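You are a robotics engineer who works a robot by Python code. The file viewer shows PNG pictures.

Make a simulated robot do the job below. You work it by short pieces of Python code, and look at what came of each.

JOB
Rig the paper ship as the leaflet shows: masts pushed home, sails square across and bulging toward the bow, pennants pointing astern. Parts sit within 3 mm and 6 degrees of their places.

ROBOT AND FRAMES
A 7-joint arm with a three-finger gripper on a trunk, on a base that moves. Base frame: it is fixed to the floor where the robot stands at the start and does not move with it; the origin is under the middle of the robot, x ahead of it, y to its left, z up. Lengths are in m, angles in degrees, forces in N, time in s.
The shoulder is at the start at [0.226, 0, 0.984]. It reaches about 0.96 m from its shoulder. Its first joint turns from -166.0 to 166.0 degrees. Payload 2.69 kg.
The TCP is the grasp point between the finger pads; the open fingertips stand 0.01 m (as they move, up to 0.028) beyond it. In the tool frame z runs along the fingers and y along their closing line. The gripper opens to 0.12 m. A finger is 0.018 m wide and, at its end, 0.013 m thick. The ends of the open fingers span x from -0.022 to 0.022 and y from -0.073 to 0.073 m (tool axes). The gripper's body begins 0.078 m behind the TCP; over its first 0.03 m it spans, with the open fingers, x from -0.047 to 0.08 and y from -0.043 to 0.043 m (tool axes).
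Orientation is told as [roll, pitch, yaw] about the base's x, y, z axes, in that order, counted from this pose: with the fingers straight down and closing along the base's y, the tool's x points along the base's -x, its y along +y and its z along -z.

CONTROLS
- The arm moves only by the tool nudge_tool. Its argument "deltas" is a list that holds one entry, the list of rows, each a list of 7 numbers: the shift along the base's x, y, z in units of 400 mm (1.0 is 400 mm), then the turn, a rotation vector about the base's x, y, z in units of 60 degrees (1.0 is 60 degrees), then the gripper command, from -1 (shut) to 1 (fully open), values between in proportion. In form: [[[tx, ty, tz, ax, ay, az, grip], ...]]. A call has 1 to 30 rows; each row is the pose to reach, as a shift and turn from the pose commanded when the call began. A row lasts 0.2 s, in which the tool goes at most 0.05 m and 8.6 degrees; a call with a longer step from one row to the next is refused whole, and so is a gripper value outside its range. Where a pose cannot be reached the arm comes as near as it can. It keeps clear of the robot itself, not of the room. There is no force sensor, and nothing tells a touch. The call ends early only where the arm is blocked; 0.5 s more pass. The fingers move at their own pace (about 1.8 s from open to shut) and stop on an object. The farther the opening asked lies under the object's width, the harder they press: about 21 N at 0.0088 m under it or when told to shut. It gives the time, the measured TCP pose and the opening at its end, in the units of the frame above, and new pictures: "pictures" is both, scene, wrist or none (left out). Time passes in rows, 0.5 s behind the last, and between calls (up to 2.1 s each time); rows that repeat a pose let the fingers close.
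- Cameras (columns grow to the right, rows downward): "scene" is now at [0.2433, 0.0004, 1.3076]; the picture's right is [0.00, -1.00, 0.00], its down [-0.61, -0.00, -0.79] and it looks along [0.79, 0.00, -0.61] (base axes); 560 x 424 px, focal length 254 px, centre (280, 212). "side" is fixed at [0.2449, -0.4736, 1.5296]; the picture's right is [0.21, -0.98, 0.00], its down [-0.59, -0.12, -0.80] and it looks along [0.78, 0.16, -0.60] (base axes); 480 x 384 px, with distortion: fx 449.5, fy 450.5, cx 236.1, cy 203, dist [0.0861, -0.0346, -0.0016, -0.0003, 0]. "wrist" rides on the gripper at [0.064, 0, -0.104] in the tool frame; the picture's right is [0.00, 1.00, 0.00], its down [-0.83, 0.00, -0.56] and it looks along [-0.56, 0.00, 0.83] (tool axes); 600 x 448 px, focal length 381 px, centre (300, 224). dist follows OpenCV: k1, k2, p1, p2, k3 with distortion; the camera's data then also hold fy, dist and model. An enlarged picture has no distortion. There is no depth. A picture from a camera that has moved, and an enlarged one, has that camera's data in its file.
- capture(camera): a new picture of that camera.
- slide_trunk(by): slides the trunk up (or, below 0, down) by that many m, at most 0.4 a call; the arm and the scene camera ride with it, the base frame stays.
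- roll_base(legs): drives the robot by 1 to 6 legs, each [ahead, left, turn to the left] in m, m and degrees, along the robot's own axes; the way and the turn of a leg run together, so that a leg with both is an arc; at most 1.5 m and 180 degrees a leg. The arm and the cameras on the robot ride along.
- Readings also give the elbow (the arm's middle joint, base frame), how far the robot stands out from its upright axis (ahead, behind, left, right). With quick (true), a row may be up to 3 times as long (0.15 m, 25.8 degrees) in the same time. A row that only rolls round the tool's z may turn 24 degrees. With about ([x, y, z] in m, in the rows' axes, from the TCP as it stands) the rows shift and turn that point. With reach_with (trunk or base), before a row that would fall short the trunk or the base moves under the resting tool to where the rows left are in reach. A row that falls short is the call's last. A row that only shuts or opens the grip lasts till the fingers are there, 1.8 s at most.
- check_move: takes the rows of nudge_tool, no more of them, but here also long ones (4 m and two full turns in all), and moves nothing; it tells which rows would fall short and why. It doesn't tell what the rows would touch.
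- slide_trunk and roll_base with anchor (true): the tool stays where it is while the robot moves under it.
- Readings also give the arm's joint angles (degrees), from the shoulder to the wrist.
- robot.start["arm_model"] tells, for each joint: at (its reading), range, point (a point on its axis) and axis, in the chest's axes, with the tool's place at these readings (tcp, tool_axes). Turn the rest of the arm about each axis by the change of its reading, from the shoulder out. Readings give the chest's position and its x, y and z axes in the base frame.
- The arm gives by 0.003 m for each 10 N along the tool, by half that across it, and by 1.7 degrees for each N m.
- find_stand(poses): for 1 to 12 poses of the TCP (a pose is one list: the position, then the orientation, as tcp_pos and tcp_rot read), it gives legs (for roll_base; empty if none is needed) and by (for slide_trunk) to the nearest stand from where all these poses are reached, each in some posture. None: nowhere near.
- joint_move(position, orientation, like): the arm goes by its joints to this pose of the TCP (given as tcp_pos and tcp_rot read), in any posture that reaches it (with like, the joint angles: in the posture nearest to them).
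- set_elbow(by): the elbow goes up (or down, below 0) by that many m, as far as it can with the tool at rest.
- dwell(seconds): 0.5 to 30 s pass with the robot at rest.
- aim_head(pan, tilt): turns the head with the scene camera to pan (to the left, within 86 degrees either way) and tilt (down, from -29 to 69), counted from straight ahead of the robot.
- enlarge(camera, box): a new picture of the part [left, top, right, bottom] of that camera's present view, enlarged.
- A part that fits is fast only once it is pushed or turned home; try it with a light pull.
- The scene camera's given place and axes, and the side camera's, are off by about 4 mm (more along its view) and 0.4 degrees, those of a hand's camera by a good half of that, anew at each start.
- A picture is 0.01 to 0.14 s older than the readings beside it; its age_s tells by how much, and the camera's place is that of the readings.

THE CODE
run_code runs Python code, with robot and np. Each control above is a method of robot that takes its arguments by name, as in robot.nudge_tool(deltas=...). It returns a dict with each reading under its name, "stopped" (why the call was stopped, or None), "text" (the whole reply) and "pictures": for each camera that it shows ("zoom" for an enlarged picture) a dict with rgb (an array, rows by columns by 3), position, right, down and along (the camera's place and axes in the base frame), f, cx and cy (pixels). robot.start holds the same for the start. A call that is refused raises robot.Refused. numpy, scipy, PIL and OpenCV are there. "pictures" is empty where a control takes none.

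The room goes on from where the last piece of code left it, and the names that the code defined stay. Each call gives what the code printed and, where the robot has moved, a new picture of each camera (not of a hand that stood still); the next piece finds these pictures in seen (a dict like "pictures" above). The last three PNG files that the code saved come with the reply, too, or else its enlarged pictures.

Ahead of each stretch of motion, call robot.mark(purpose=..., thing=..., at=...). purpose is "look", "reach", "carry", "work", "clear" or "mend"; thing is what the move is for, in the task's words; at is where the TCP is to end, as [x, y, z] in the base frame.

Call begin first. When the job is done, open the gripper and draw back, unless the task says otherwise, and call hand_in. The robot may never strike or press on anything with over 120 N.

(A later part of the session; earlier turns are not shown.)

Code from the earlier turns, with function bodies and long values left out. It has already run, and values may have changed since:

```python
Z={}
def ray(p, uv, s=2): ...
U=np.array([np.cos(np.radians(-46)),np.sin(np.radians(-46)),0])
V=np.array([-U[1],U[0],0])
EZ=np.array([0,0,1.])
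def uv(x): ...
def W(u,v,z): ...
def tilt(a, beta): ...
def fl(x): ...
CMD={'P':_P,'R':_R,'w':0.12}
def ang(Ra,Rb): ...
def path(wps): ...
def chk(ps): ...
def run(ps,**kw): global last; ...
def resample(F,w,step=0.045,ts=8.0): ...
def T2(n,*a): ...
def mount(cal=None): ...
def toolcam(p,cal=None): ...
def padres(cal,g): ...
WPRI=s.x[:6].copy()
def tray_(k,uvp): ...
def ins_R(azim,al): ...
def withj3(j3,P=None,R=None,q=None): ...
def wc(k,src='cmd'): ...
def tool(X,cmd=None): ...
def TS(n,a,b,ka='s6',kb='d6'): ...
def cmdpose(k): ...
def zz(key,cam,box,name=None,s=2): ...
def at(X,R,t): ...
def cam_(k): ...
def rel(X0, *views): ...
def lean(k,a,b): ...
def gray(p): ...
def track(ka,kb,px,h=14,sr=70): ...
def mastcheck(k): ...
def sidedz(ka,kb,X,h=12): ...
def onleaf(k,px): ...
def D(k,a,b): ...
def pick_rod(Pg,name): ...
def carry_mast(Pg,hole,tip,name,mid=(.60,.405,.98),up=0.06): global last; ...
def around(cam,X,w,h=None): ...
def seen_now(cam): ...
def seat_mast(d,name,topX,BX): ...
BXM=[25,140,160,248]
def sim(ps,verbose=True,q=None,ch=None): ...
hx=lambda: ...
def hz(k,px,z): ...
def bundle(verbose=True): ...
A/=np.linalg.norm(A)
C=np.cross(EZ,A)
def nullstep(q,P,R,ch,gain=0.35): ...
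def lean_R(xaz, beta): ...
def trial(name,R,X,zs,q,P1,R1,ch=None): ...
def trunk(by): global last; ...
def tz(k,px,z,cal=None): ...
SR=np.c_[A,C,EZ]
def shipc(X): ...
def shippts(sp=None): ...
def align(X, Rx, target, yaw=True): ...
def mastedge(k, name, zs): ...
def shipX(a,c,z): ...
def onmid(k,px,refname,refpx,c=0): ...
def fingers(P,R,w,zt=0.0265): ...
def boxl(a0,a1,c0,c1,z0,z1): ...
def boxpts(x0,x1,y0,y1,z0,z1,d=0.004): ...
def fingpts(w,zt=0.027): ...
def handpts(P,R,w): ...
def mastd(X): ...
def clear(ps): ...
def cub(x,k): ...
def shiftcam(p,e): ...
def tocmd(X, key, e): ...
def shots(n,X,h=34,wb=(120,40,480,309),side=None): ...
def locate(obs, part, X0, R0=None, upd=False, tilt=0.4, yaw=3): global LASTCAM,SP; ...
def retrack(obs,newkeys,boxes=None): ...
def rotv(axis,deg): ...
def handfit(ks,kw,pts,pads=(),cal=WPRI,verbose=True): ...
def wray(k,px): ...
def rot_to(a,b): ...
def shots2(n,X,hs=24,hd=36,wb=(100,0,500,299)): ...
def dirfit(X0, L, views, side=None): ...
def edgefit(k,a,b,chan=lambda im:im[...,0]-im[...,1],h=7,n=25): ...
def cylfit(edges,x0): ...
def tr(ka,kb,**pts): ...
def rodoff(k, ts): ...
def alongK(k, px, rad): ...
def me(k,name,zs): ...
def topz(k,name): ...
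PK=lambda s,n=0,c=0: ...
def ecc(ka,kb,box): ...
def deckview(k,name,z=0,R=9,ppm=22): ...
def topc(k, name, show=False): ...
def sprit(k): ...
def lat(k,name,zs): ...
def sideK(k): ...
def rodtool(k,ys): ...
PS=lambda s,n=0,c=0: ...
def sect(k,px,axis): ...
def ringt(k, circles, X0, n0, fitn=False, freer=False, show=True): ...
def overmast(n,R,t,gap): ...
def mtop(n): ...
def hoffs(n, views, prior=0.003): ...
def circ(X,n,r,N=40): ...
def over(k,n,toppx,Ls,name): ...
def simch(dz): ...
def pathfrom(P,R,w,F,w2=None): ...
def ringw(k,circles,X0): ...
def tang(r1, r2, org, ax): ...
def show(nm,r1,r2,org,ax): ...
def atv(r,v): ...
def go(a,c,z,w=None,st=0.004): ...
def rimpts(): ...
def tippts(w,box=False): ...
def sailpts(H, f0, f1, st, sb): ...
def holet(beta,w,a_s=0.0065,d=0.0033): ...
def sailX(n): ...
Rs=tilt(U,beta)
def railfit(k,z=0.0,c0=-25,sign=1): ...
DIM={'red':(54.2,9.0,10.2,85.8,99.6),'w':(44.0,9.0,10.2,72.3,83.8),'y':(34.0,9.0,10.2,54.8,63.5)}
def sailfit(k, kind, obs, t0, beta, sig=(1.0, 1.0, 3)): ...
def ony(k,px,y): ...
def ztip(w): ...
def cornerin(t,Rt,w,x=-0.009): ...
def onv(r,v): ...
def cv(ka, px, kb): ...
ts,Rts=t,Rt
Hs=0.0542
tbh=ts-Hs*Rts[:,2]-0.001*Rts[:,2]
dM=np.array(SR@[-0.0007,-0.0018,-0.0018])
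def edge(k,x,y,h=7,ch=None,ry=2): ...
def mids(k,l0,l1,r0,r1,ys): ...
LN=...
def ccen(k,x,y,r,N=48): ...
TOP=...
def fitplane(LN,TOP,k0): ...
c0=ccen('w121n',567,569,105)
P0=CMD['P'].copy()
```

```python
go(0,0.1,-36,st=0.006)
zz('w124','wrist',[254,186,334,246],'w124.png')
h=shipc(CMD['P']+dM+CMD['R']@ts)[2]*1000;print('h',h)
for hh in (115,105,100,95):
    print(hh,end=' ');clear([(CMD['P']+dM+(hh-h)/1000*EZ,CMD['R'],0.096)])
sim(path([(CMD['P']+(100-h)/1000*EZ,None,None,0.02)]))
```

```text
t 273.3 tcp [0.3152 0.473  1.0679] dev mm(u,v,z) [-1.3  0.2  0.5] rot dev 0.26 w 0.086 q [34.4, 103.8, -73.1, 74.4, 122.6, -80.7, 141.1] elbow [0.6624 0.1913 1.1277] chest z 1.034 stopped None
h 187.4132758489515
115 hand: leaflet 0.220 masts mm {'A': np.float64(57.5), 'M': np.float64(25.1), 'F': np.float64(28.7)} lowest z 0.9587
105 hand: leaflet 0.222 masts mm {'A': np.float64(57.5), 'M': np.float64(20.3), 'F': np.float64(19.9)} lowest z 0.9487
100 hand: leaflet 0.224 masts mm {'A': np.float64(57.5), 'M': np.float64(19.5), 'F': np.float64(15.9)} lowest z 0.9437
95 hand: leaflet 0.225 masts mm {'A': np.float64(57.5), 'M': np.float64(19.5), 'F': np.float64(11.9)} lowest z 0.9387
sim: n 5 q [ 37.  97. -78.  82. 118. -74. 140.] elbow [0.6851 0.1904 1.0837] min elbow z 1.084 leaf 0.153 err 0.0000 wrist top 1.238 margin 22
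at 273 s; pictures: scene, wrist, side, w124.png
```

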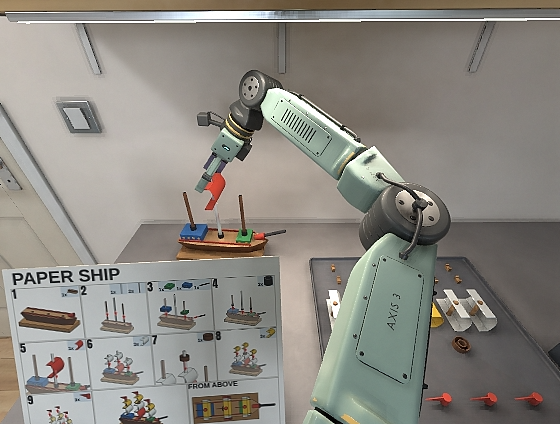

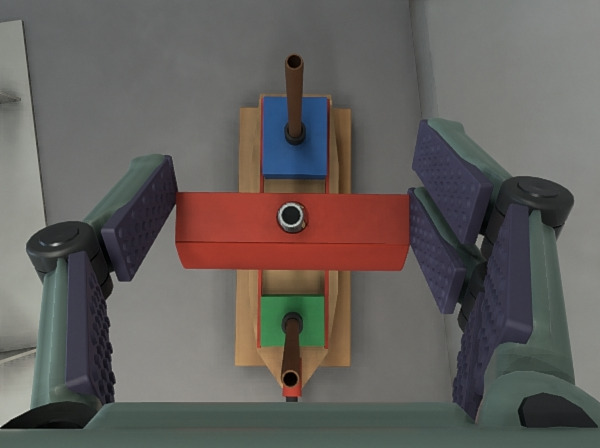

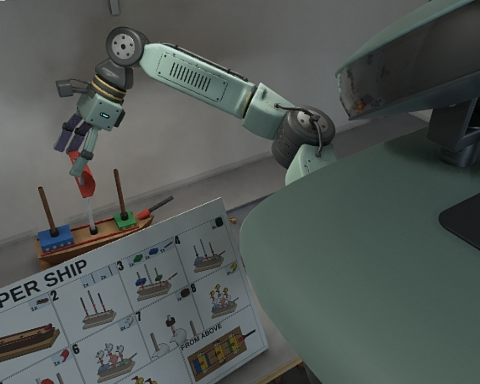

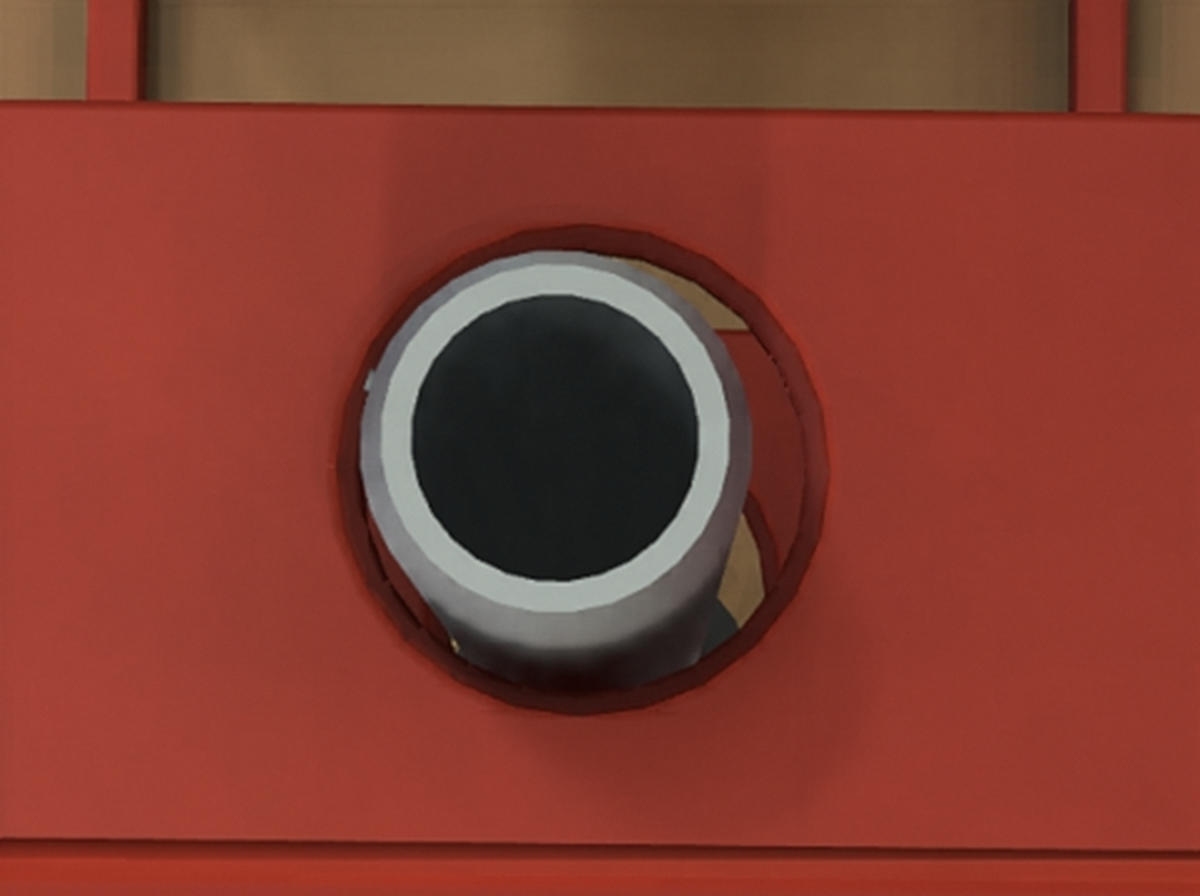

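```python
P0=CMD['P'].copy()
run(path([(P0+(-0.1*A-0.4*C-4*EZ)/1000,None,None),(P0+(-0.1*A-0.8*C-48*EZ)/1000,None,None,0.009)]))
zz('w125','wrist',[234,166,354,256],'w125.png')
zz('d125','side',[30,140,160,244],'d125.png');print(me('d125','M',[0.045,0.06,0.16,0.18]),topc('d125','M'))
```

```text
t 274.8 tcp [0.3169 0.4722 1.0187] dev mm(u,v,z) [ 0.5  0.2 -0.7] rot dev 0.35 w 0.086 q [36.3, 100.4, -75.9, 79.2, 120.6, -76.4, 141.0] elbow [0.6767 0.1905 1.1048] chest z 1.0337 stopped None
 -0.62    -    -0.60  -0.63 (-0.68, -0.28)
at 275 s; pictures: scene, wrist, side, w125.png, d125.png
```

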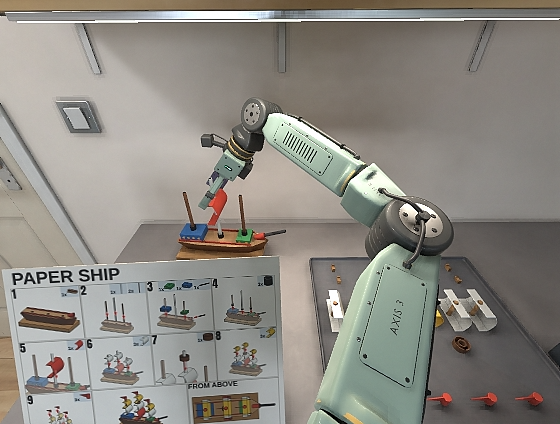

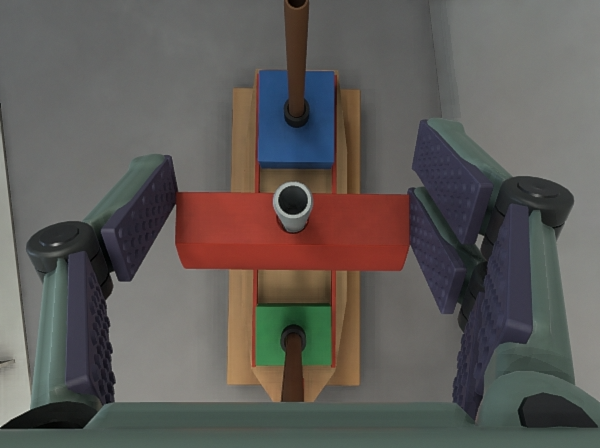

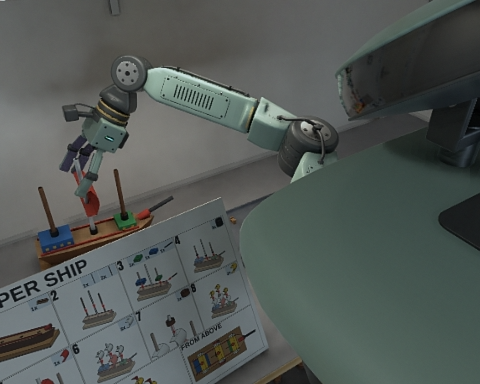

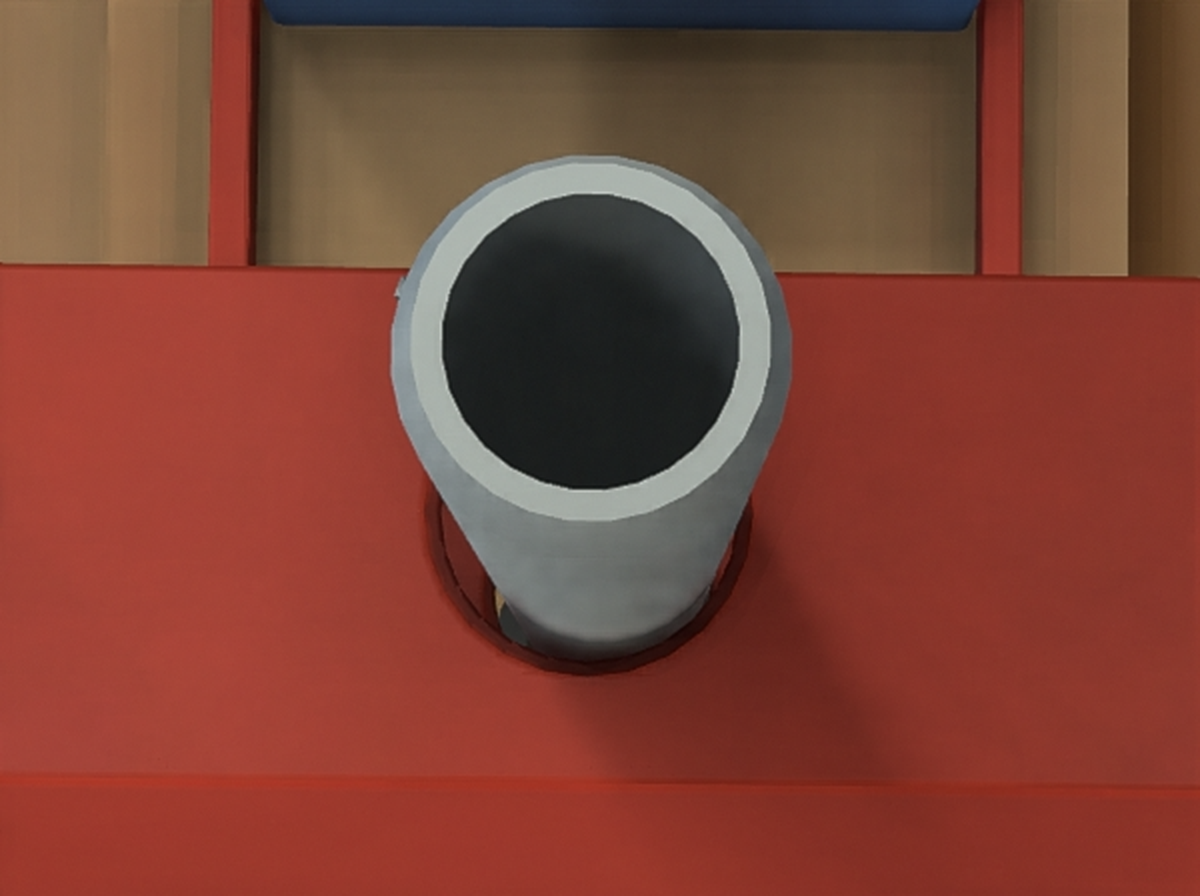

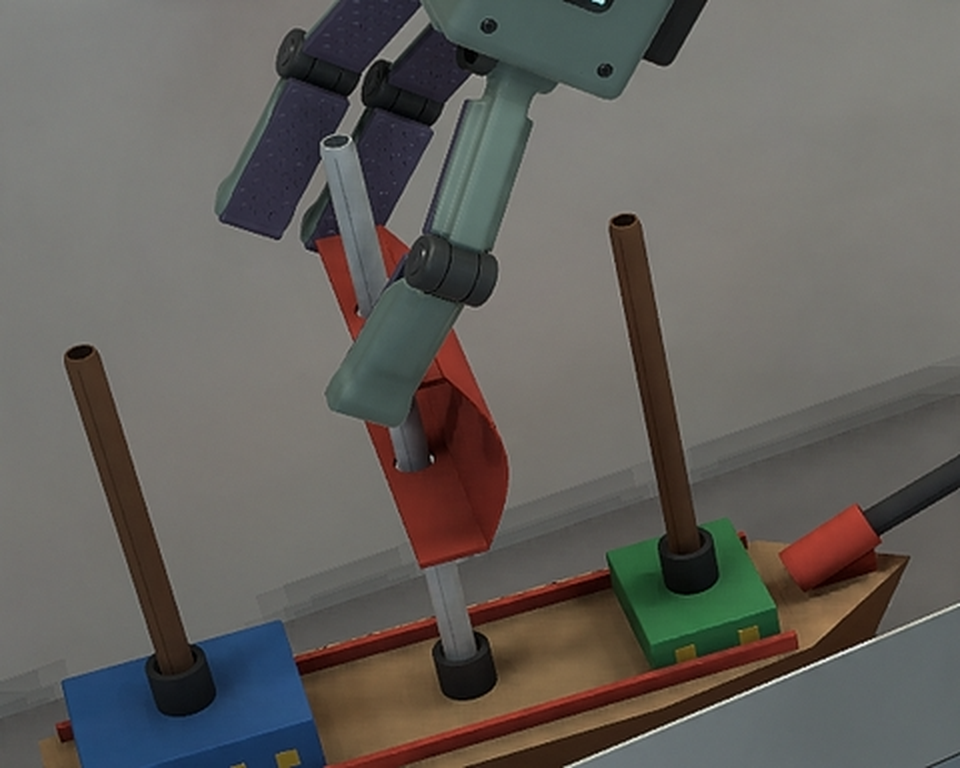

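```python
P0=CMD['P'].copy();Pn=P0+(0.1*A+0.5*C-41*EZ)/1000
robot.mark(purpose='carry',thing='red sail',at=fl(Pn))
run(path([(P0+(0.1*A+0.4*C-5*EZ)/1000,None,None),(Pn,None,None,0.009)]))
zz('d126','side',[30,140,160,244],'d126.png');print(topc('d126','M'),topc('d126','F'))
zz('s126','scene',[180,150,280,226],'s126.png')
```

```text
t 276.5 tcp [0.3168 0.4717 0.9787] dev mm(u,v,z) [ 0.3 -0.7  0.3] rot dev 0.31 w 0.086 q [37.4, 97.7, -78.5, 81.9, 118.9, -73.3, 140.3] elbow [0.6874 0.1897 1.0862] chest z 1.0293 stopped None
(-0.77, -0.2) None
at 276 s; pictures: scene, wrist, side, d126.png, s126.png
```

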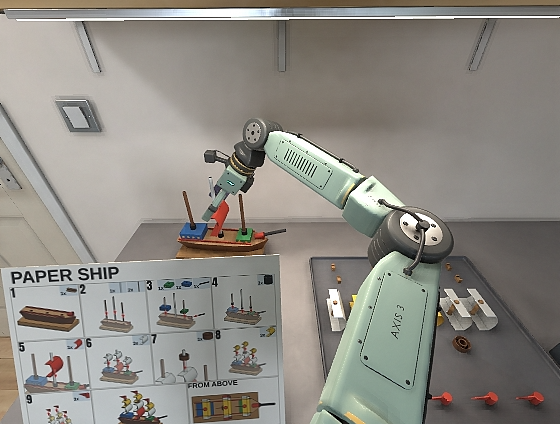

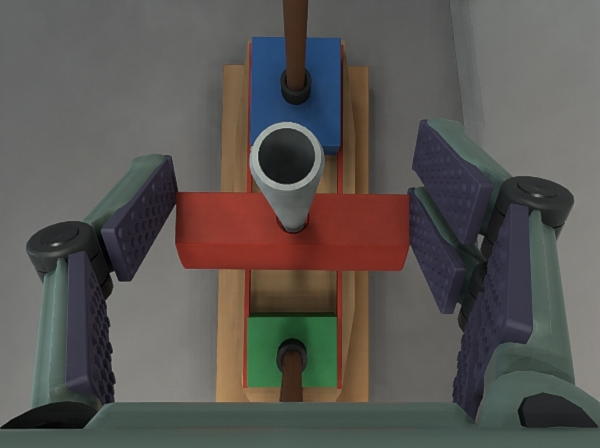

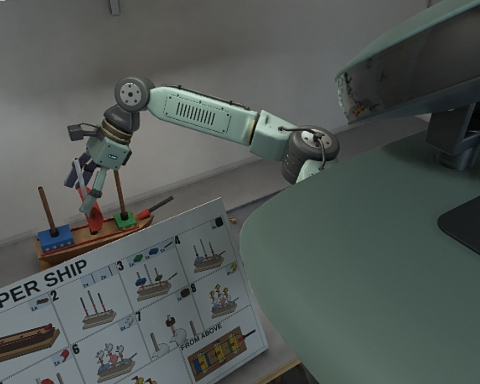

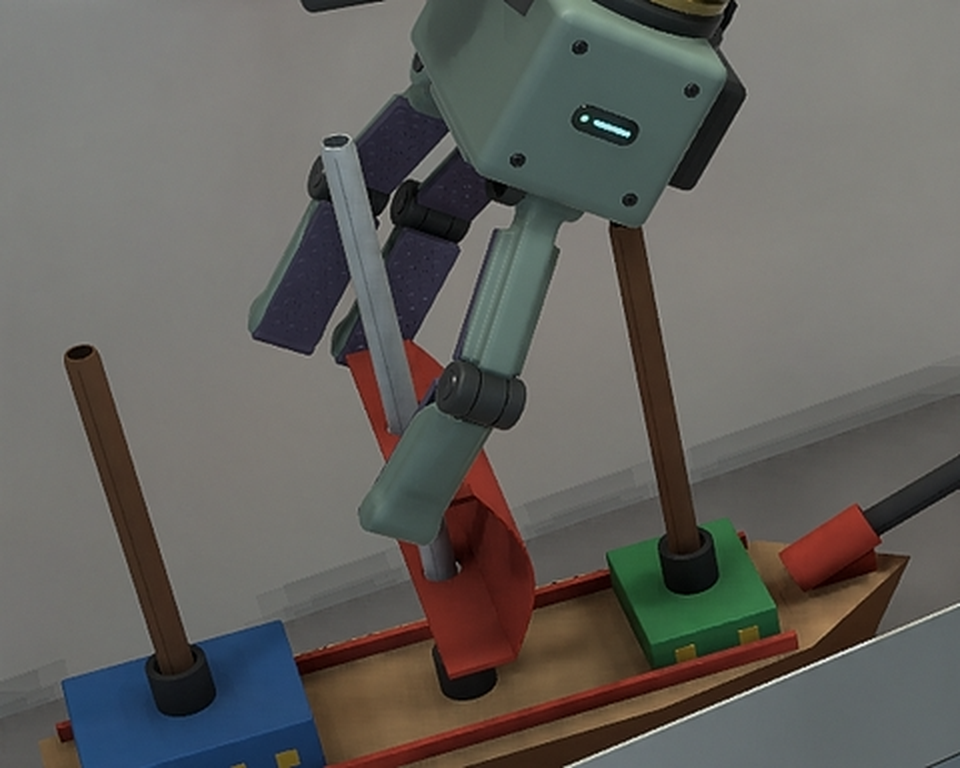

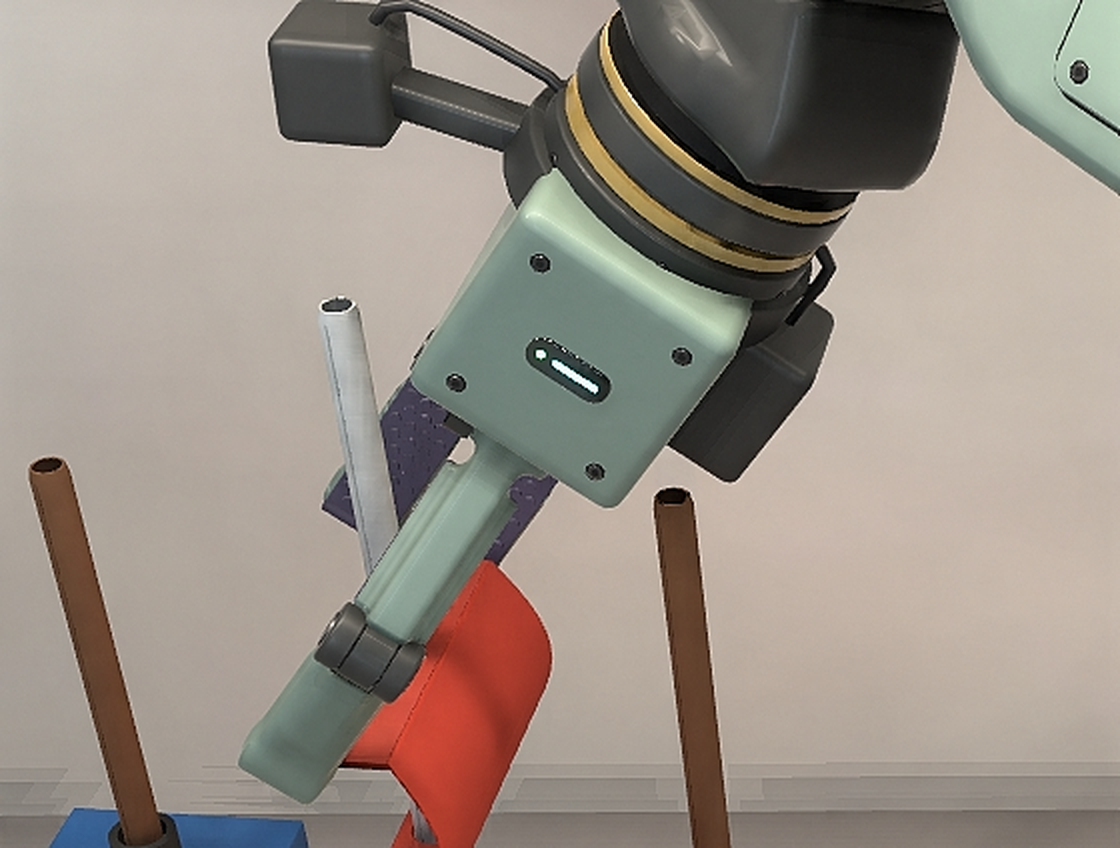

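```python
robot.mark(purpose='clear',thing='red sail',at=fl(CMD['P']+0.08*EZ))
go(0,0,0,w=0.096)
zz('w127','wrist',[150,110,450,334],'w127.png')
zz('d127','side',[30,140,160,244],'d127.png');print(topc('d127','M'))
```

```text
t 277.0 tcp [0.3167 0.4717 0.979 ] dev mm(u,v,z) [ 0.2 -0.7  0.6] rot dev 0.39 w 0.0954 q [37.4, 97.7, -78.4, 81.8, 118.9, -73.3, 140.3] elbow [0.6874 0.1897 1.0862] chest z 1.0296 stopped None
(-0.7, -0.27)
at 277 s; pictures: scene, wrist, side, w127.png, d127.png
```

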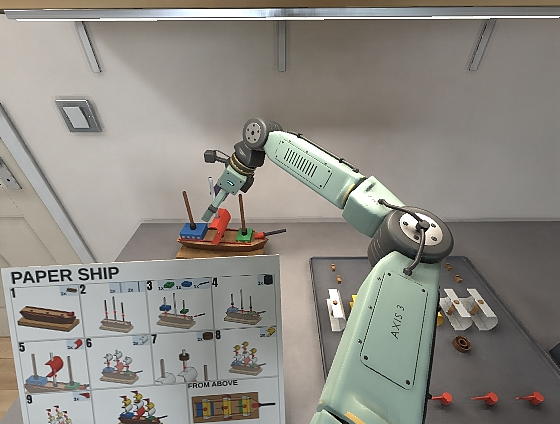

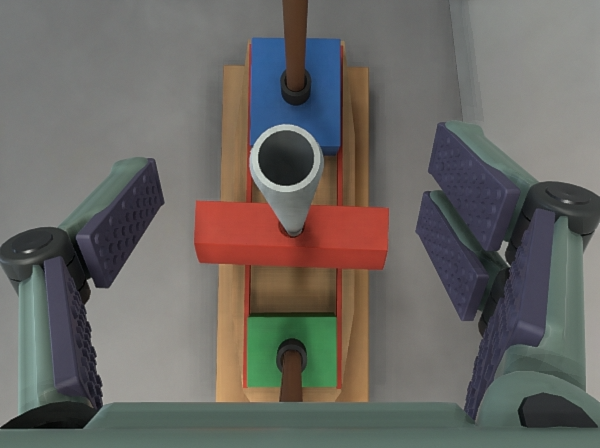

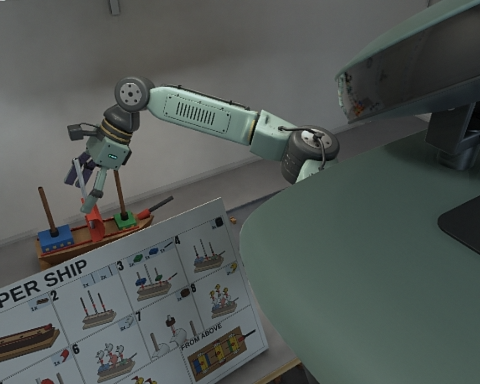

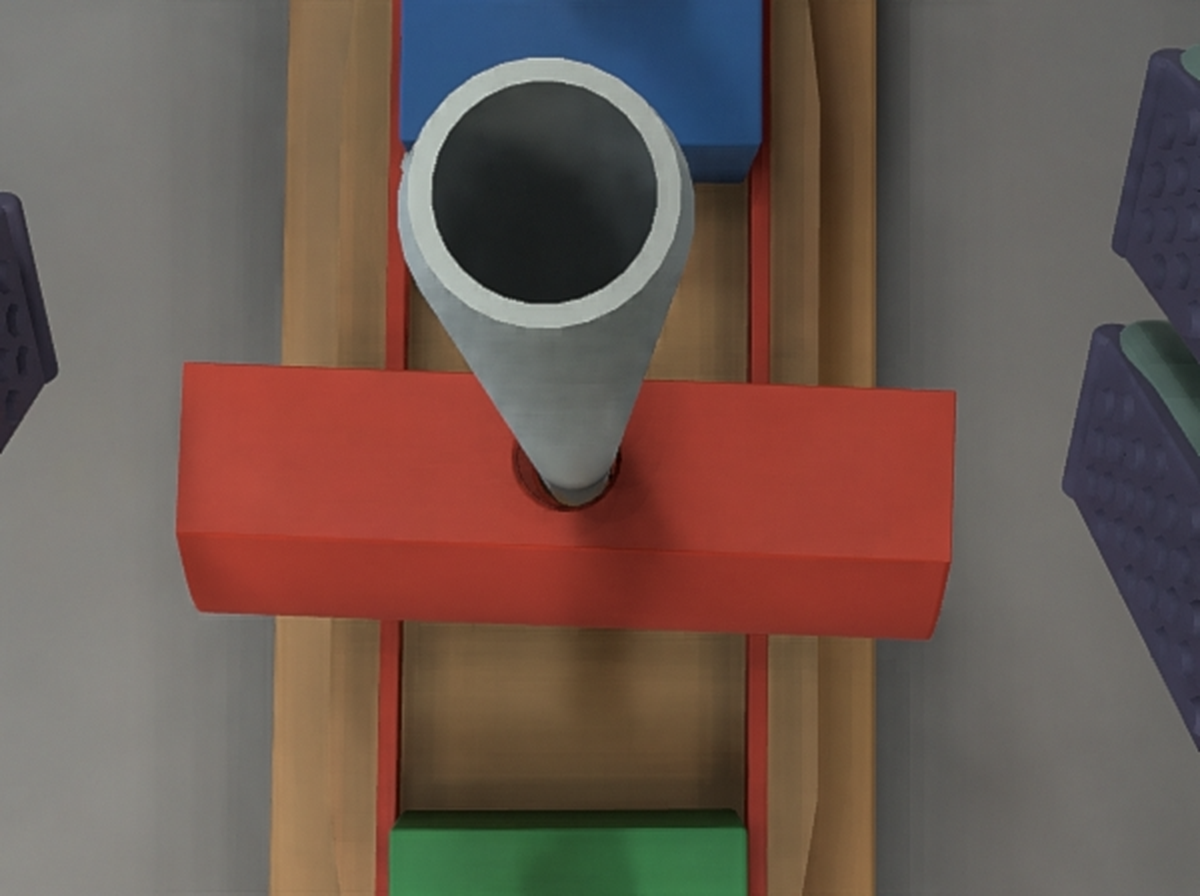

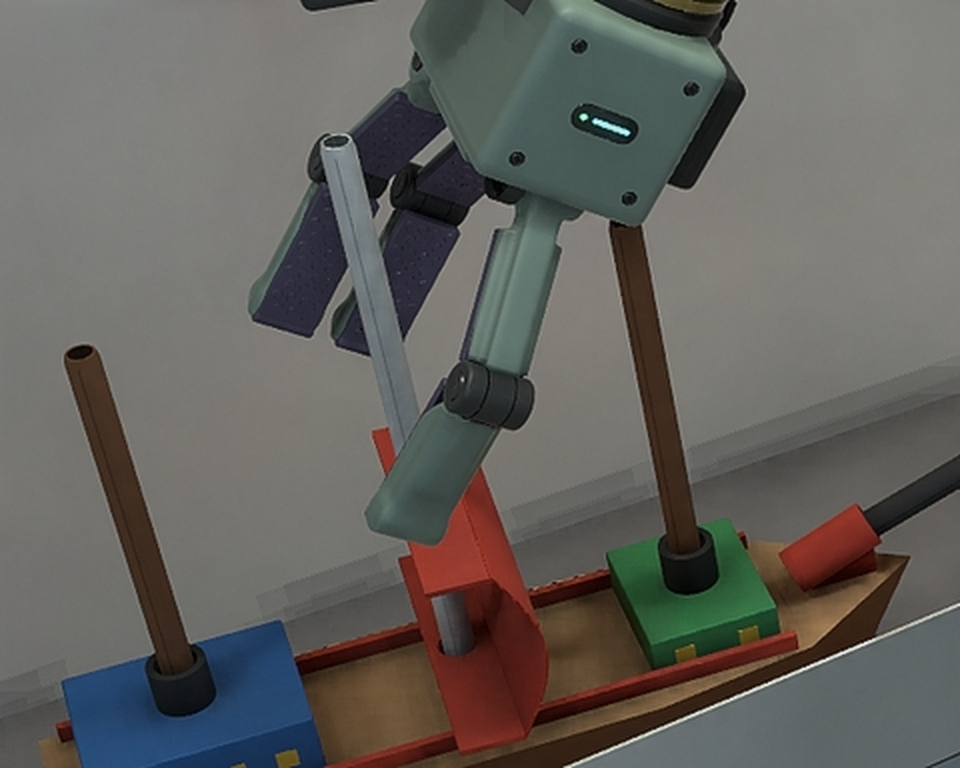

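```python
offS=W(0.7811,0.2551,0.8781)+Rs@ts-sailX('red');print(np.round(np.array([offS@U,offS@V,offS[2]])*1000,1))
beta=38;Rs=tilt(U,beta);th=holet(beta,0.0723)
Pg=at(sailX('w1')+offS,Rs,th)+0.001*EZ
P0,R0_=CMD['P'].copy(),CMD['R'].copy()
F=[(P0,R0_),(P0+0.05*EZ+0.004*A,R0_),(P0+0.085*EZ+0.06*A,R0_),(W(0.52,0.42,1.04),R0_),(W(0.61,0.29,0.95),Rs),(Pg+0.03*EZ,Rs)]
ps=resample(F,0.096);ps=[(p[0],p[1],0.096 if i<5 else 0.082) for i,p in enumerate(ps)]+[(Pg+0.012*EZ,Rs,0.082),(Pg+0.004*EZ,Rs,0.082),(Pg,Rs,0.082)]
sim(ps);clear(ps);chk(ps)
```

```text
[-0.8  0.7 -0.9]
sim: n 15 q [ 91.  78. -78. 113. 119. -90. 116.] elbow [ 0.8507 -0.0835  0.9625] min elbow z 0.963 leaf 0.160 err 0.0000 wrist top 1.249 margin 21
hand: leaflet 0.133 masts mm {'A': np.float64(61.5), 'M': np.float64(41.5), 'F': np.float64(43.7)} lowest z 0.8361
every row is in reach
at 277 s; pictures: scene, wrist, side
```

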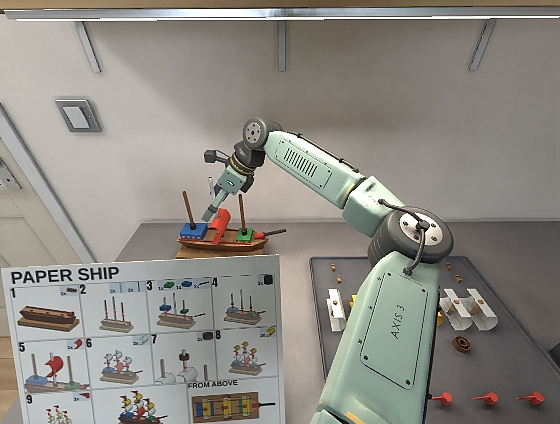

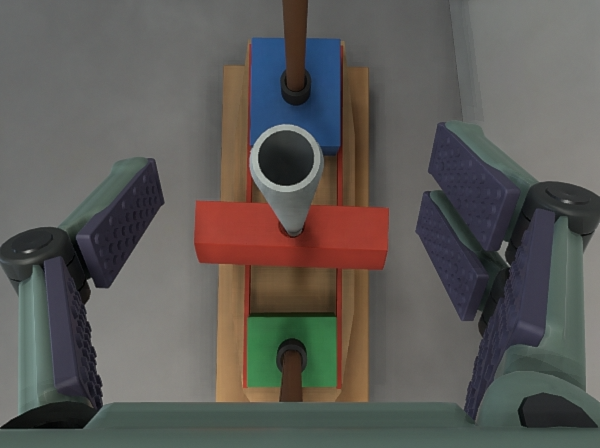

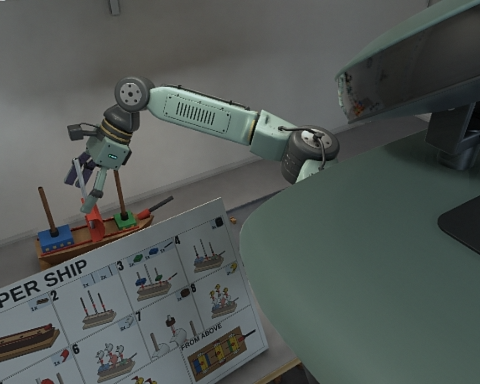

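```python
run(ps[:1]) if False else None
robot.mark(purpose='reach',thing='white sail',at=fl(Pg))
run(ps)
zz('w128','wrist',[120,90,480,359],'w128.png')
zz('d128','side',list(BXM),'d128.png');print([topc('d128',n) for n in 'AMF'])
```

```text
t 280.4 tcp [0.6161 0.2543 0.8705] dev mm(u,v,z) [-1.1 -0.2 -0.4] rot dev 0.32 w 0.0817 q [90.7, 78.0, -78.1, 113.4, 118.5, -90.1, 116.0] elbow [ 0.8524 -0.0847  0.9671] chest z 1.0315 stopped None
[(-0.63, 0.01), (-0.63, -0.23), (-0.45, 0.41)]
at 280 s; pictures: scene, wrist, side, w128.png, d128.png
```

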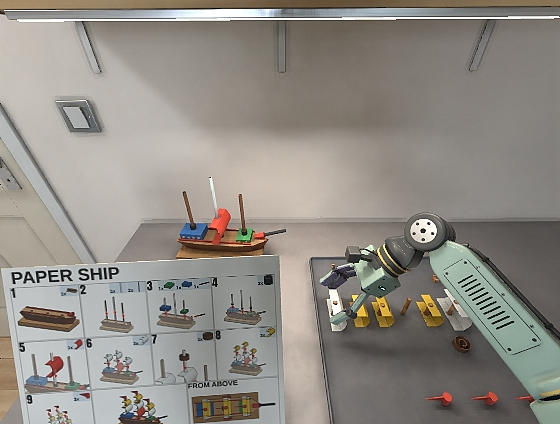

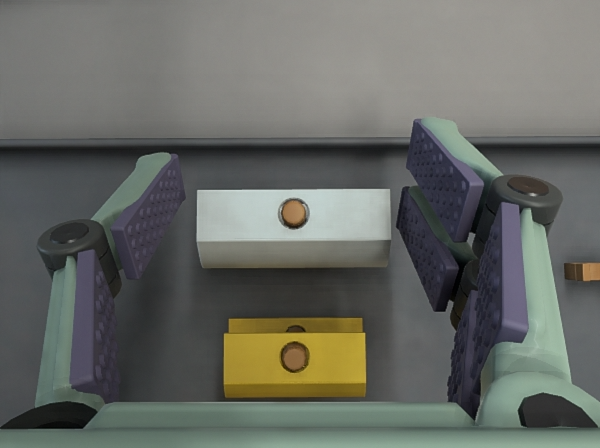

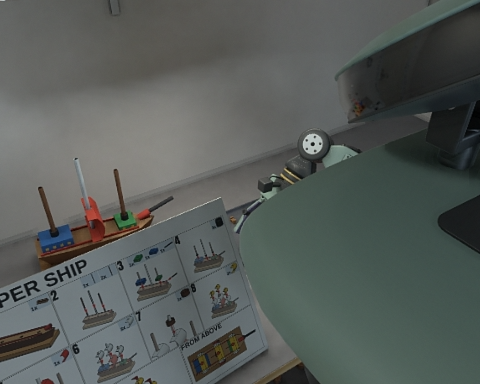

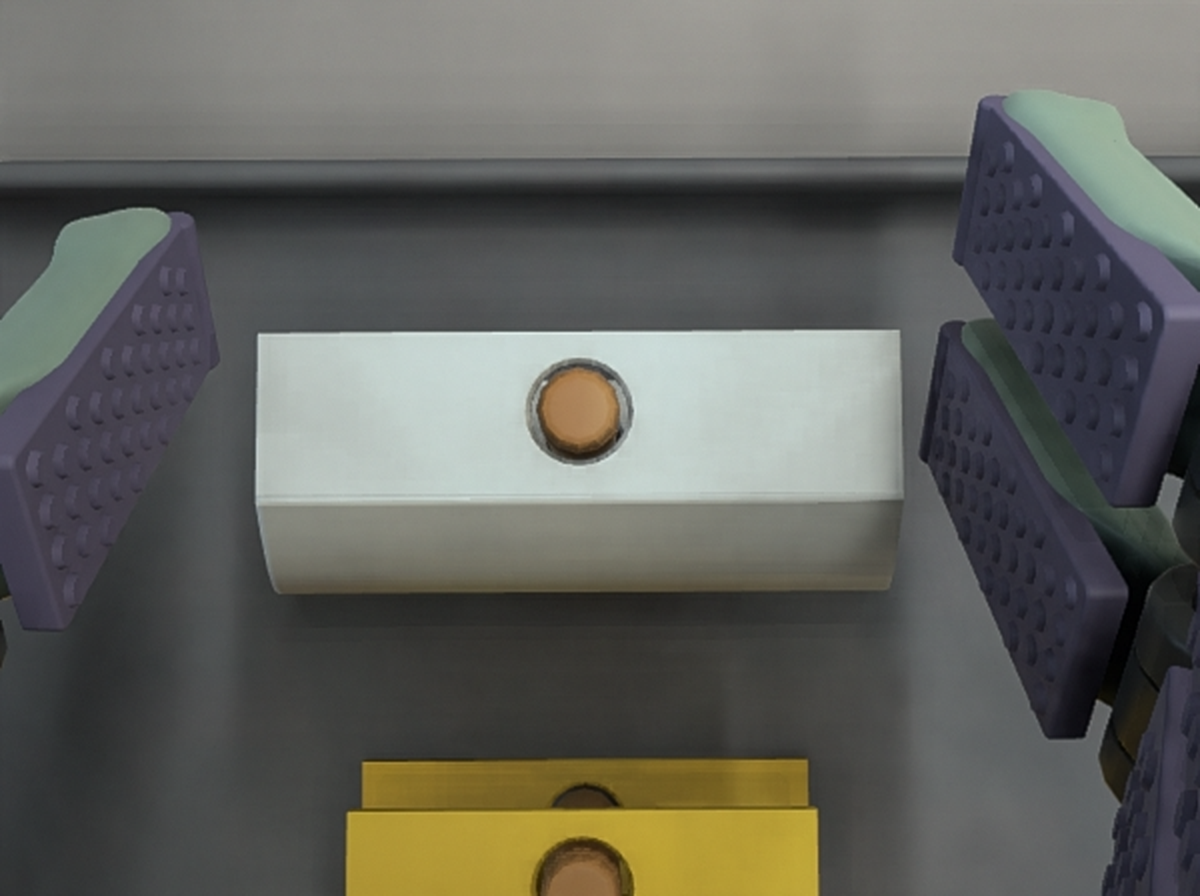

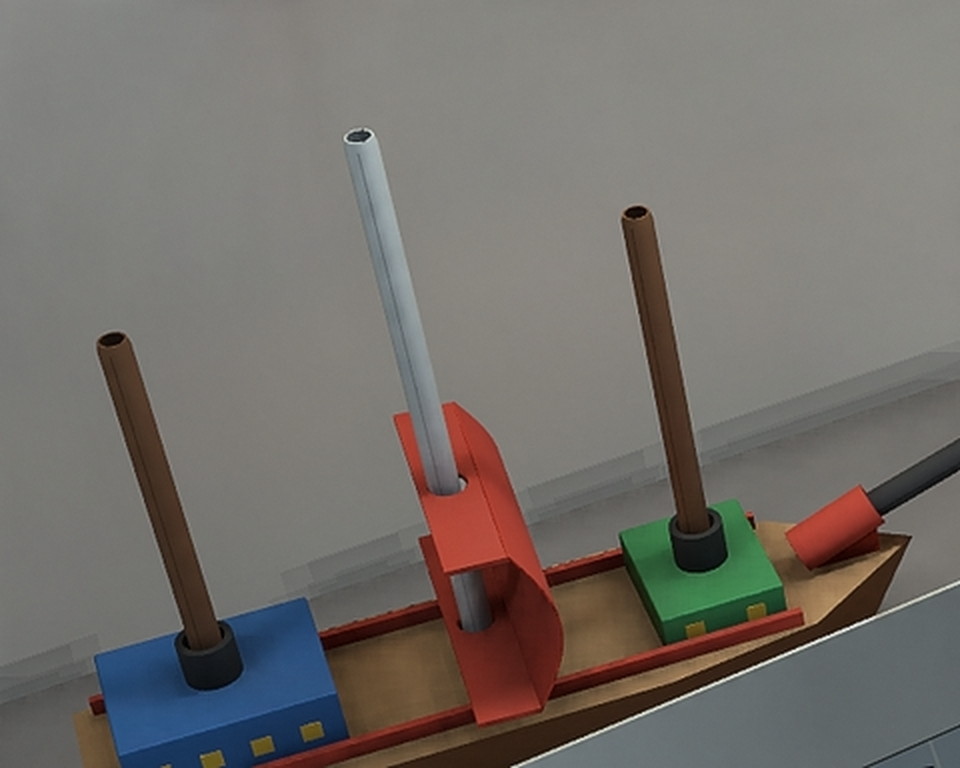

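```python
t,Rt=sailfit('w128','w',dict(tFL=(259,334),tRL=(899,330),tFF=(256,503),tRF=(904,497),h=(580,411)),th,beta,sig=(0.4,0.4,2))
print(cornerin(t,Rt,0.0723))
dd=Rs@(t-th);print(np.round(np.array([dd@U,dd@V,dd[2]])*1000,1))
if np.linalg.norm(dd)<0.003:
    Pg=CMD['P']+dd*0.8
    run(path([(Pg,Rs,0.082),(Pg,Rs,0.070)]))
    P1=Pg+0.056*EZ;robot.mark(purpose='carry',thing='white sail',at=fl(P1))
    run(path([(Pg+0.008*EZ,Rs,None),(P1,Rs,None,0.016)]))
    zz('w129','wrist',[120,90,480,359],'w129.png');zz('w129b','wrist',[254,183,334,243],'w129b.png')
```

```text
hole in tool mm [-11.93   0.04  16.03] roll,pitch,yaw [-0.13 -0.16  0.45] res 1.6
[-6.   0.  -2.9]
[-0.5  0.3 -0.3]
t 281.1 tcp [0.6159 0.2543 0.8707] dev mm(u,v,z) [-0.9 -0.4  0. ] rot dev 0.44 w 0.0723 q [90.7, 78.0, -78.1, 113.4, 118.4, -90.1, 116.0] elbow [ 0.8524 -0.0847  0.9671] chest z 1.0315 stopped None
t 282.4 tcp [0.6155 0.2549 0.9273] dev mm(u,v,z) [-1.3  0.1  0.6] rot dev 0.51 w 0.0723 q [89.1, 82.7, -72.5, 112.1, 124.2, -92.2, 119.0] elbow [ 0.8547 -0.0764  1.0002] chest z 1.0318 stopped None
at 282 s; pictures: scene, wrist, side, w129.png, w129b.png
```

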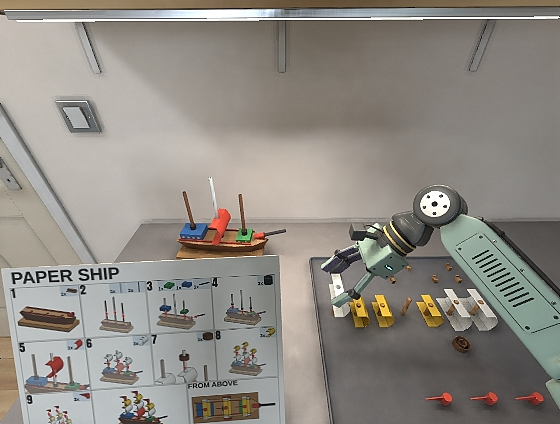

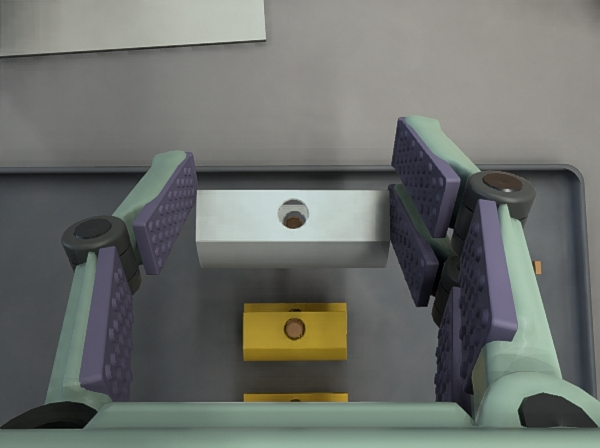

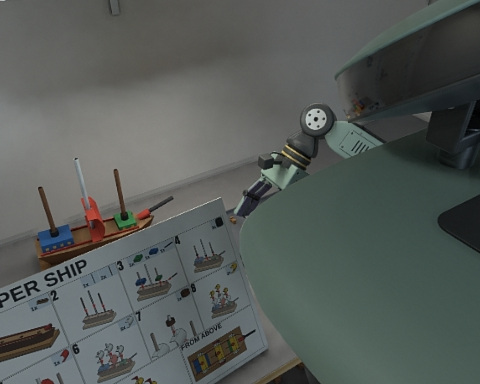

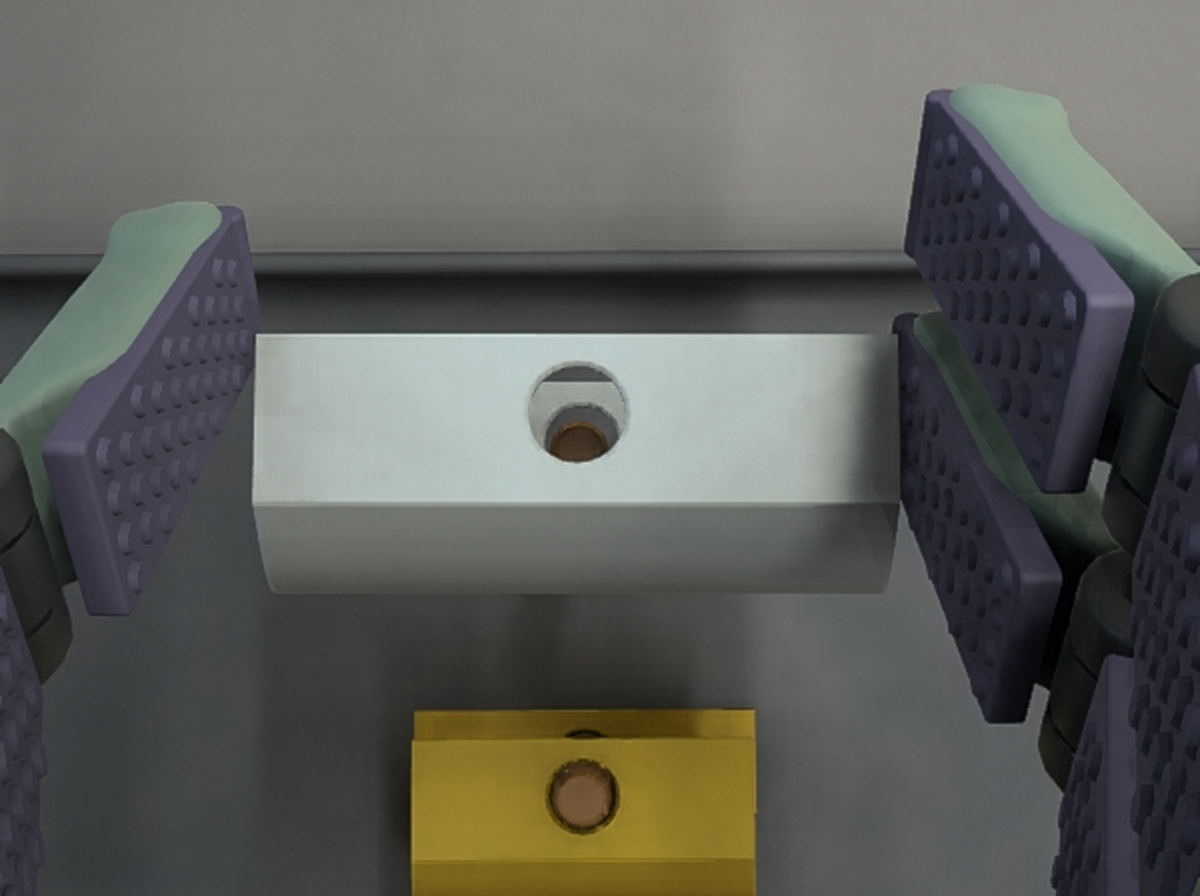

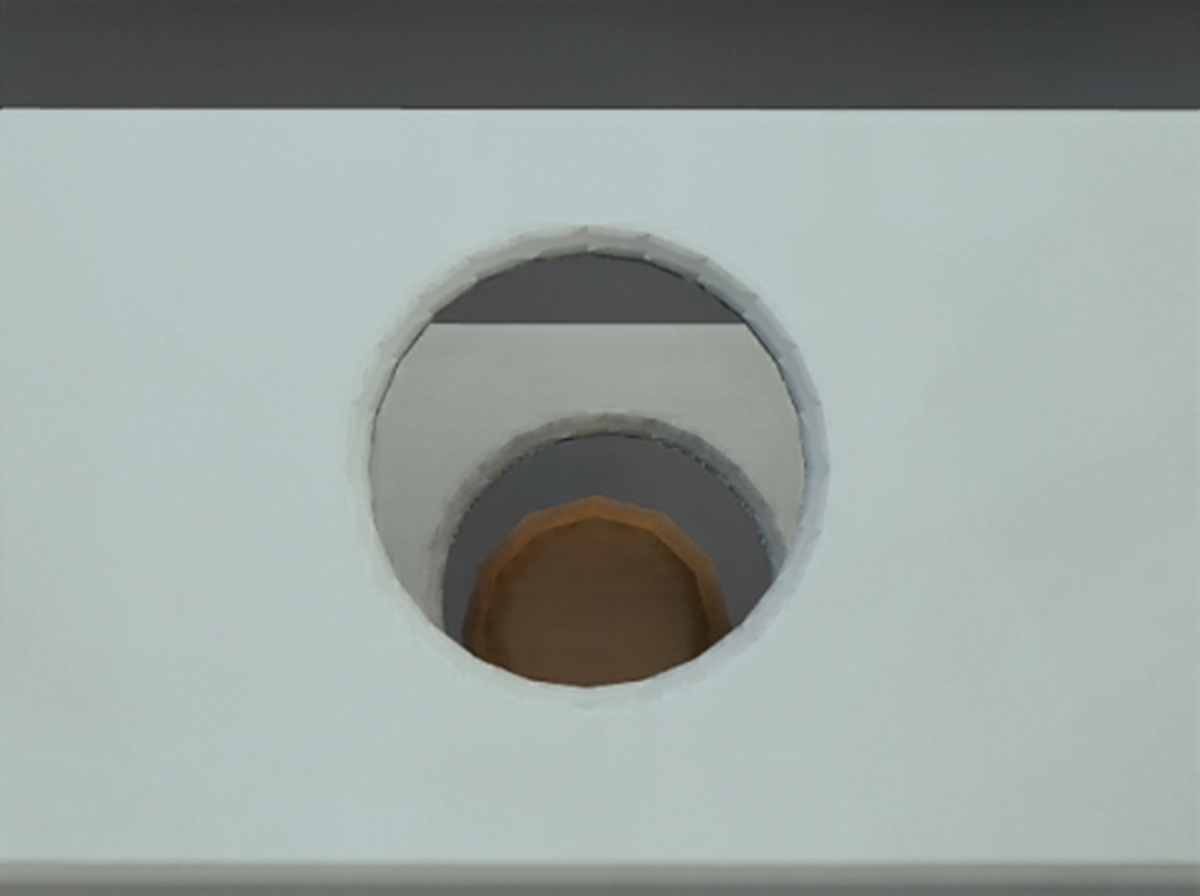

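```python
def hold(kind,k,kb,corners,h,hb,beta):
    global ts,Rts,Hs,tbh,HP
    o=dict(zip(('tFL','tRL','tFF','tRF'),corners));o.update(h=cv(kb,h,k),hb=cv(kb,hb,k))
    ts,Rts=sailfit(k,kind,o,th,beta,sig=(2,2,3));Hs=DIM[kind][0]/1000;tbh=ts-(Hs+0.001)*Rts[:,2];HP=(kb,np.array(h,float),np.array(hb,float))
def offtop(k,px,depth):
    # mast top pixel; depth: mm of the mast top under the sail's top face. Gives the hand's offset (a,c) in mm
    c=toolcam(Z[k],WPRI);kb,h,hb=HP;X1=tz(kb,h,ts[2])/1000;o,d=ray(toolcam(Z[kb],WPRI),hb);n=Rts[:,2];X2=o+d*((X1-Hs*n-o)@n)/(d@n)
    X=X1+(X2-X1)*depth/1000/Hs;o,d=ray(c,px);Y=o+d*((X-o)@n)/(d@n);e=Rts.T@(X-Y)*1000;print('hand off (a,c)',np.round(e[:2],2));return e[:2]
hold('w','w129','w129b',[(257,335),(897,335),(253,504),(901,503)],(588,468),(608,600),beta)
Rm=SR@Rts.T;dM=np.array(SR@[0.0002,-0.0011,-0.0028])
PM=at(mtop('M')-dM+0.002*EZ,Rm,tbh);print(uv(PM),ang(Rm,tilt(A,beta)))
P0=CMD['P'].copy()
F=[(P0,Rs),(P0+0.03*EZ+0.01*V,Rs),(W(0.56,0.40,1.06),Rm),(PM+0.12*A+0.002*EZ,Rm),(PM+0.03*A+0.009*EZ,Rm),(PM+0.008*EZ,Rm)]
ps=resample(F,CMD['w'],step=0.04)+[(PM+0.004*EZ,Rm,CMD['w']),(PM,Rm,CMD['w'])];sim(ps);clear(ps)
print([(np.round(shipc(p[0]+p[1]@tbh)*1000)).tolist() for p in ps])
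```

```text
hole in tool mm [-12.22  -0.25  15.82] roll,pitch,yaw [-0.1   0.1   0.05] res 1.1
[0.318  0.4725 1.1245] 0.1456127799705668
sim: n 15 q [ 33. 109. -71.  68. 127. -85. 141.] elbow [0.6496 0.1881 1.1586] min elbow z 1.016 leaf 0.158 err 0.0000 wrist top 1.319 margin 14
hand: leaflet 0.128 masts mm {'A': np.float64(114.0), 'M': np.float64(47.1), 'F': np.float64(92.4)} lowest z 0.9250
[[315.0, -172.0, 34.0], [300.0, -146.0, 56.0], [286.0, -119.0, 77.0], [271.0, -92.0, 99.0], [257.0, -65.0, 120.0], [237.0, -43.0, 140.0], [206.0, -32.0, 156.0], [174.0, -20.0, 172.0], [143.0, -8.0, 189.0], [110.0, 1.0, 202.0], [73.0, 1.0, 205.0], [36.0, 1.0, 207.0], [-1.0, 1.0, 207.0], [-1.0, 1.0, 203.0], [-1.0, 1.0, 199.0]]
at 282 s; pictures: none, as the robot has not moved
```

```python
robot.mark(purpose='carry',thing='white sail',at=fl(PM))
run(ps)
zz('w130','wrist',[254,183,334,243],'w130.png')
```

```text
t 285.8 tcp [0.3178 0.4726 1.1243] dev mm(u,v,z) [-0.2  0.1 -0.2] rot dev 0.39 w 0.0723 q [32.6, 109.3, -72.3, 67.6, 127.5, -84.4, 140.5] elbow [0.6477 0.186  1.162 ] chest z 1.0329 stopped None
at 286 s; pictures: scene, wrist, side, w130.png
```

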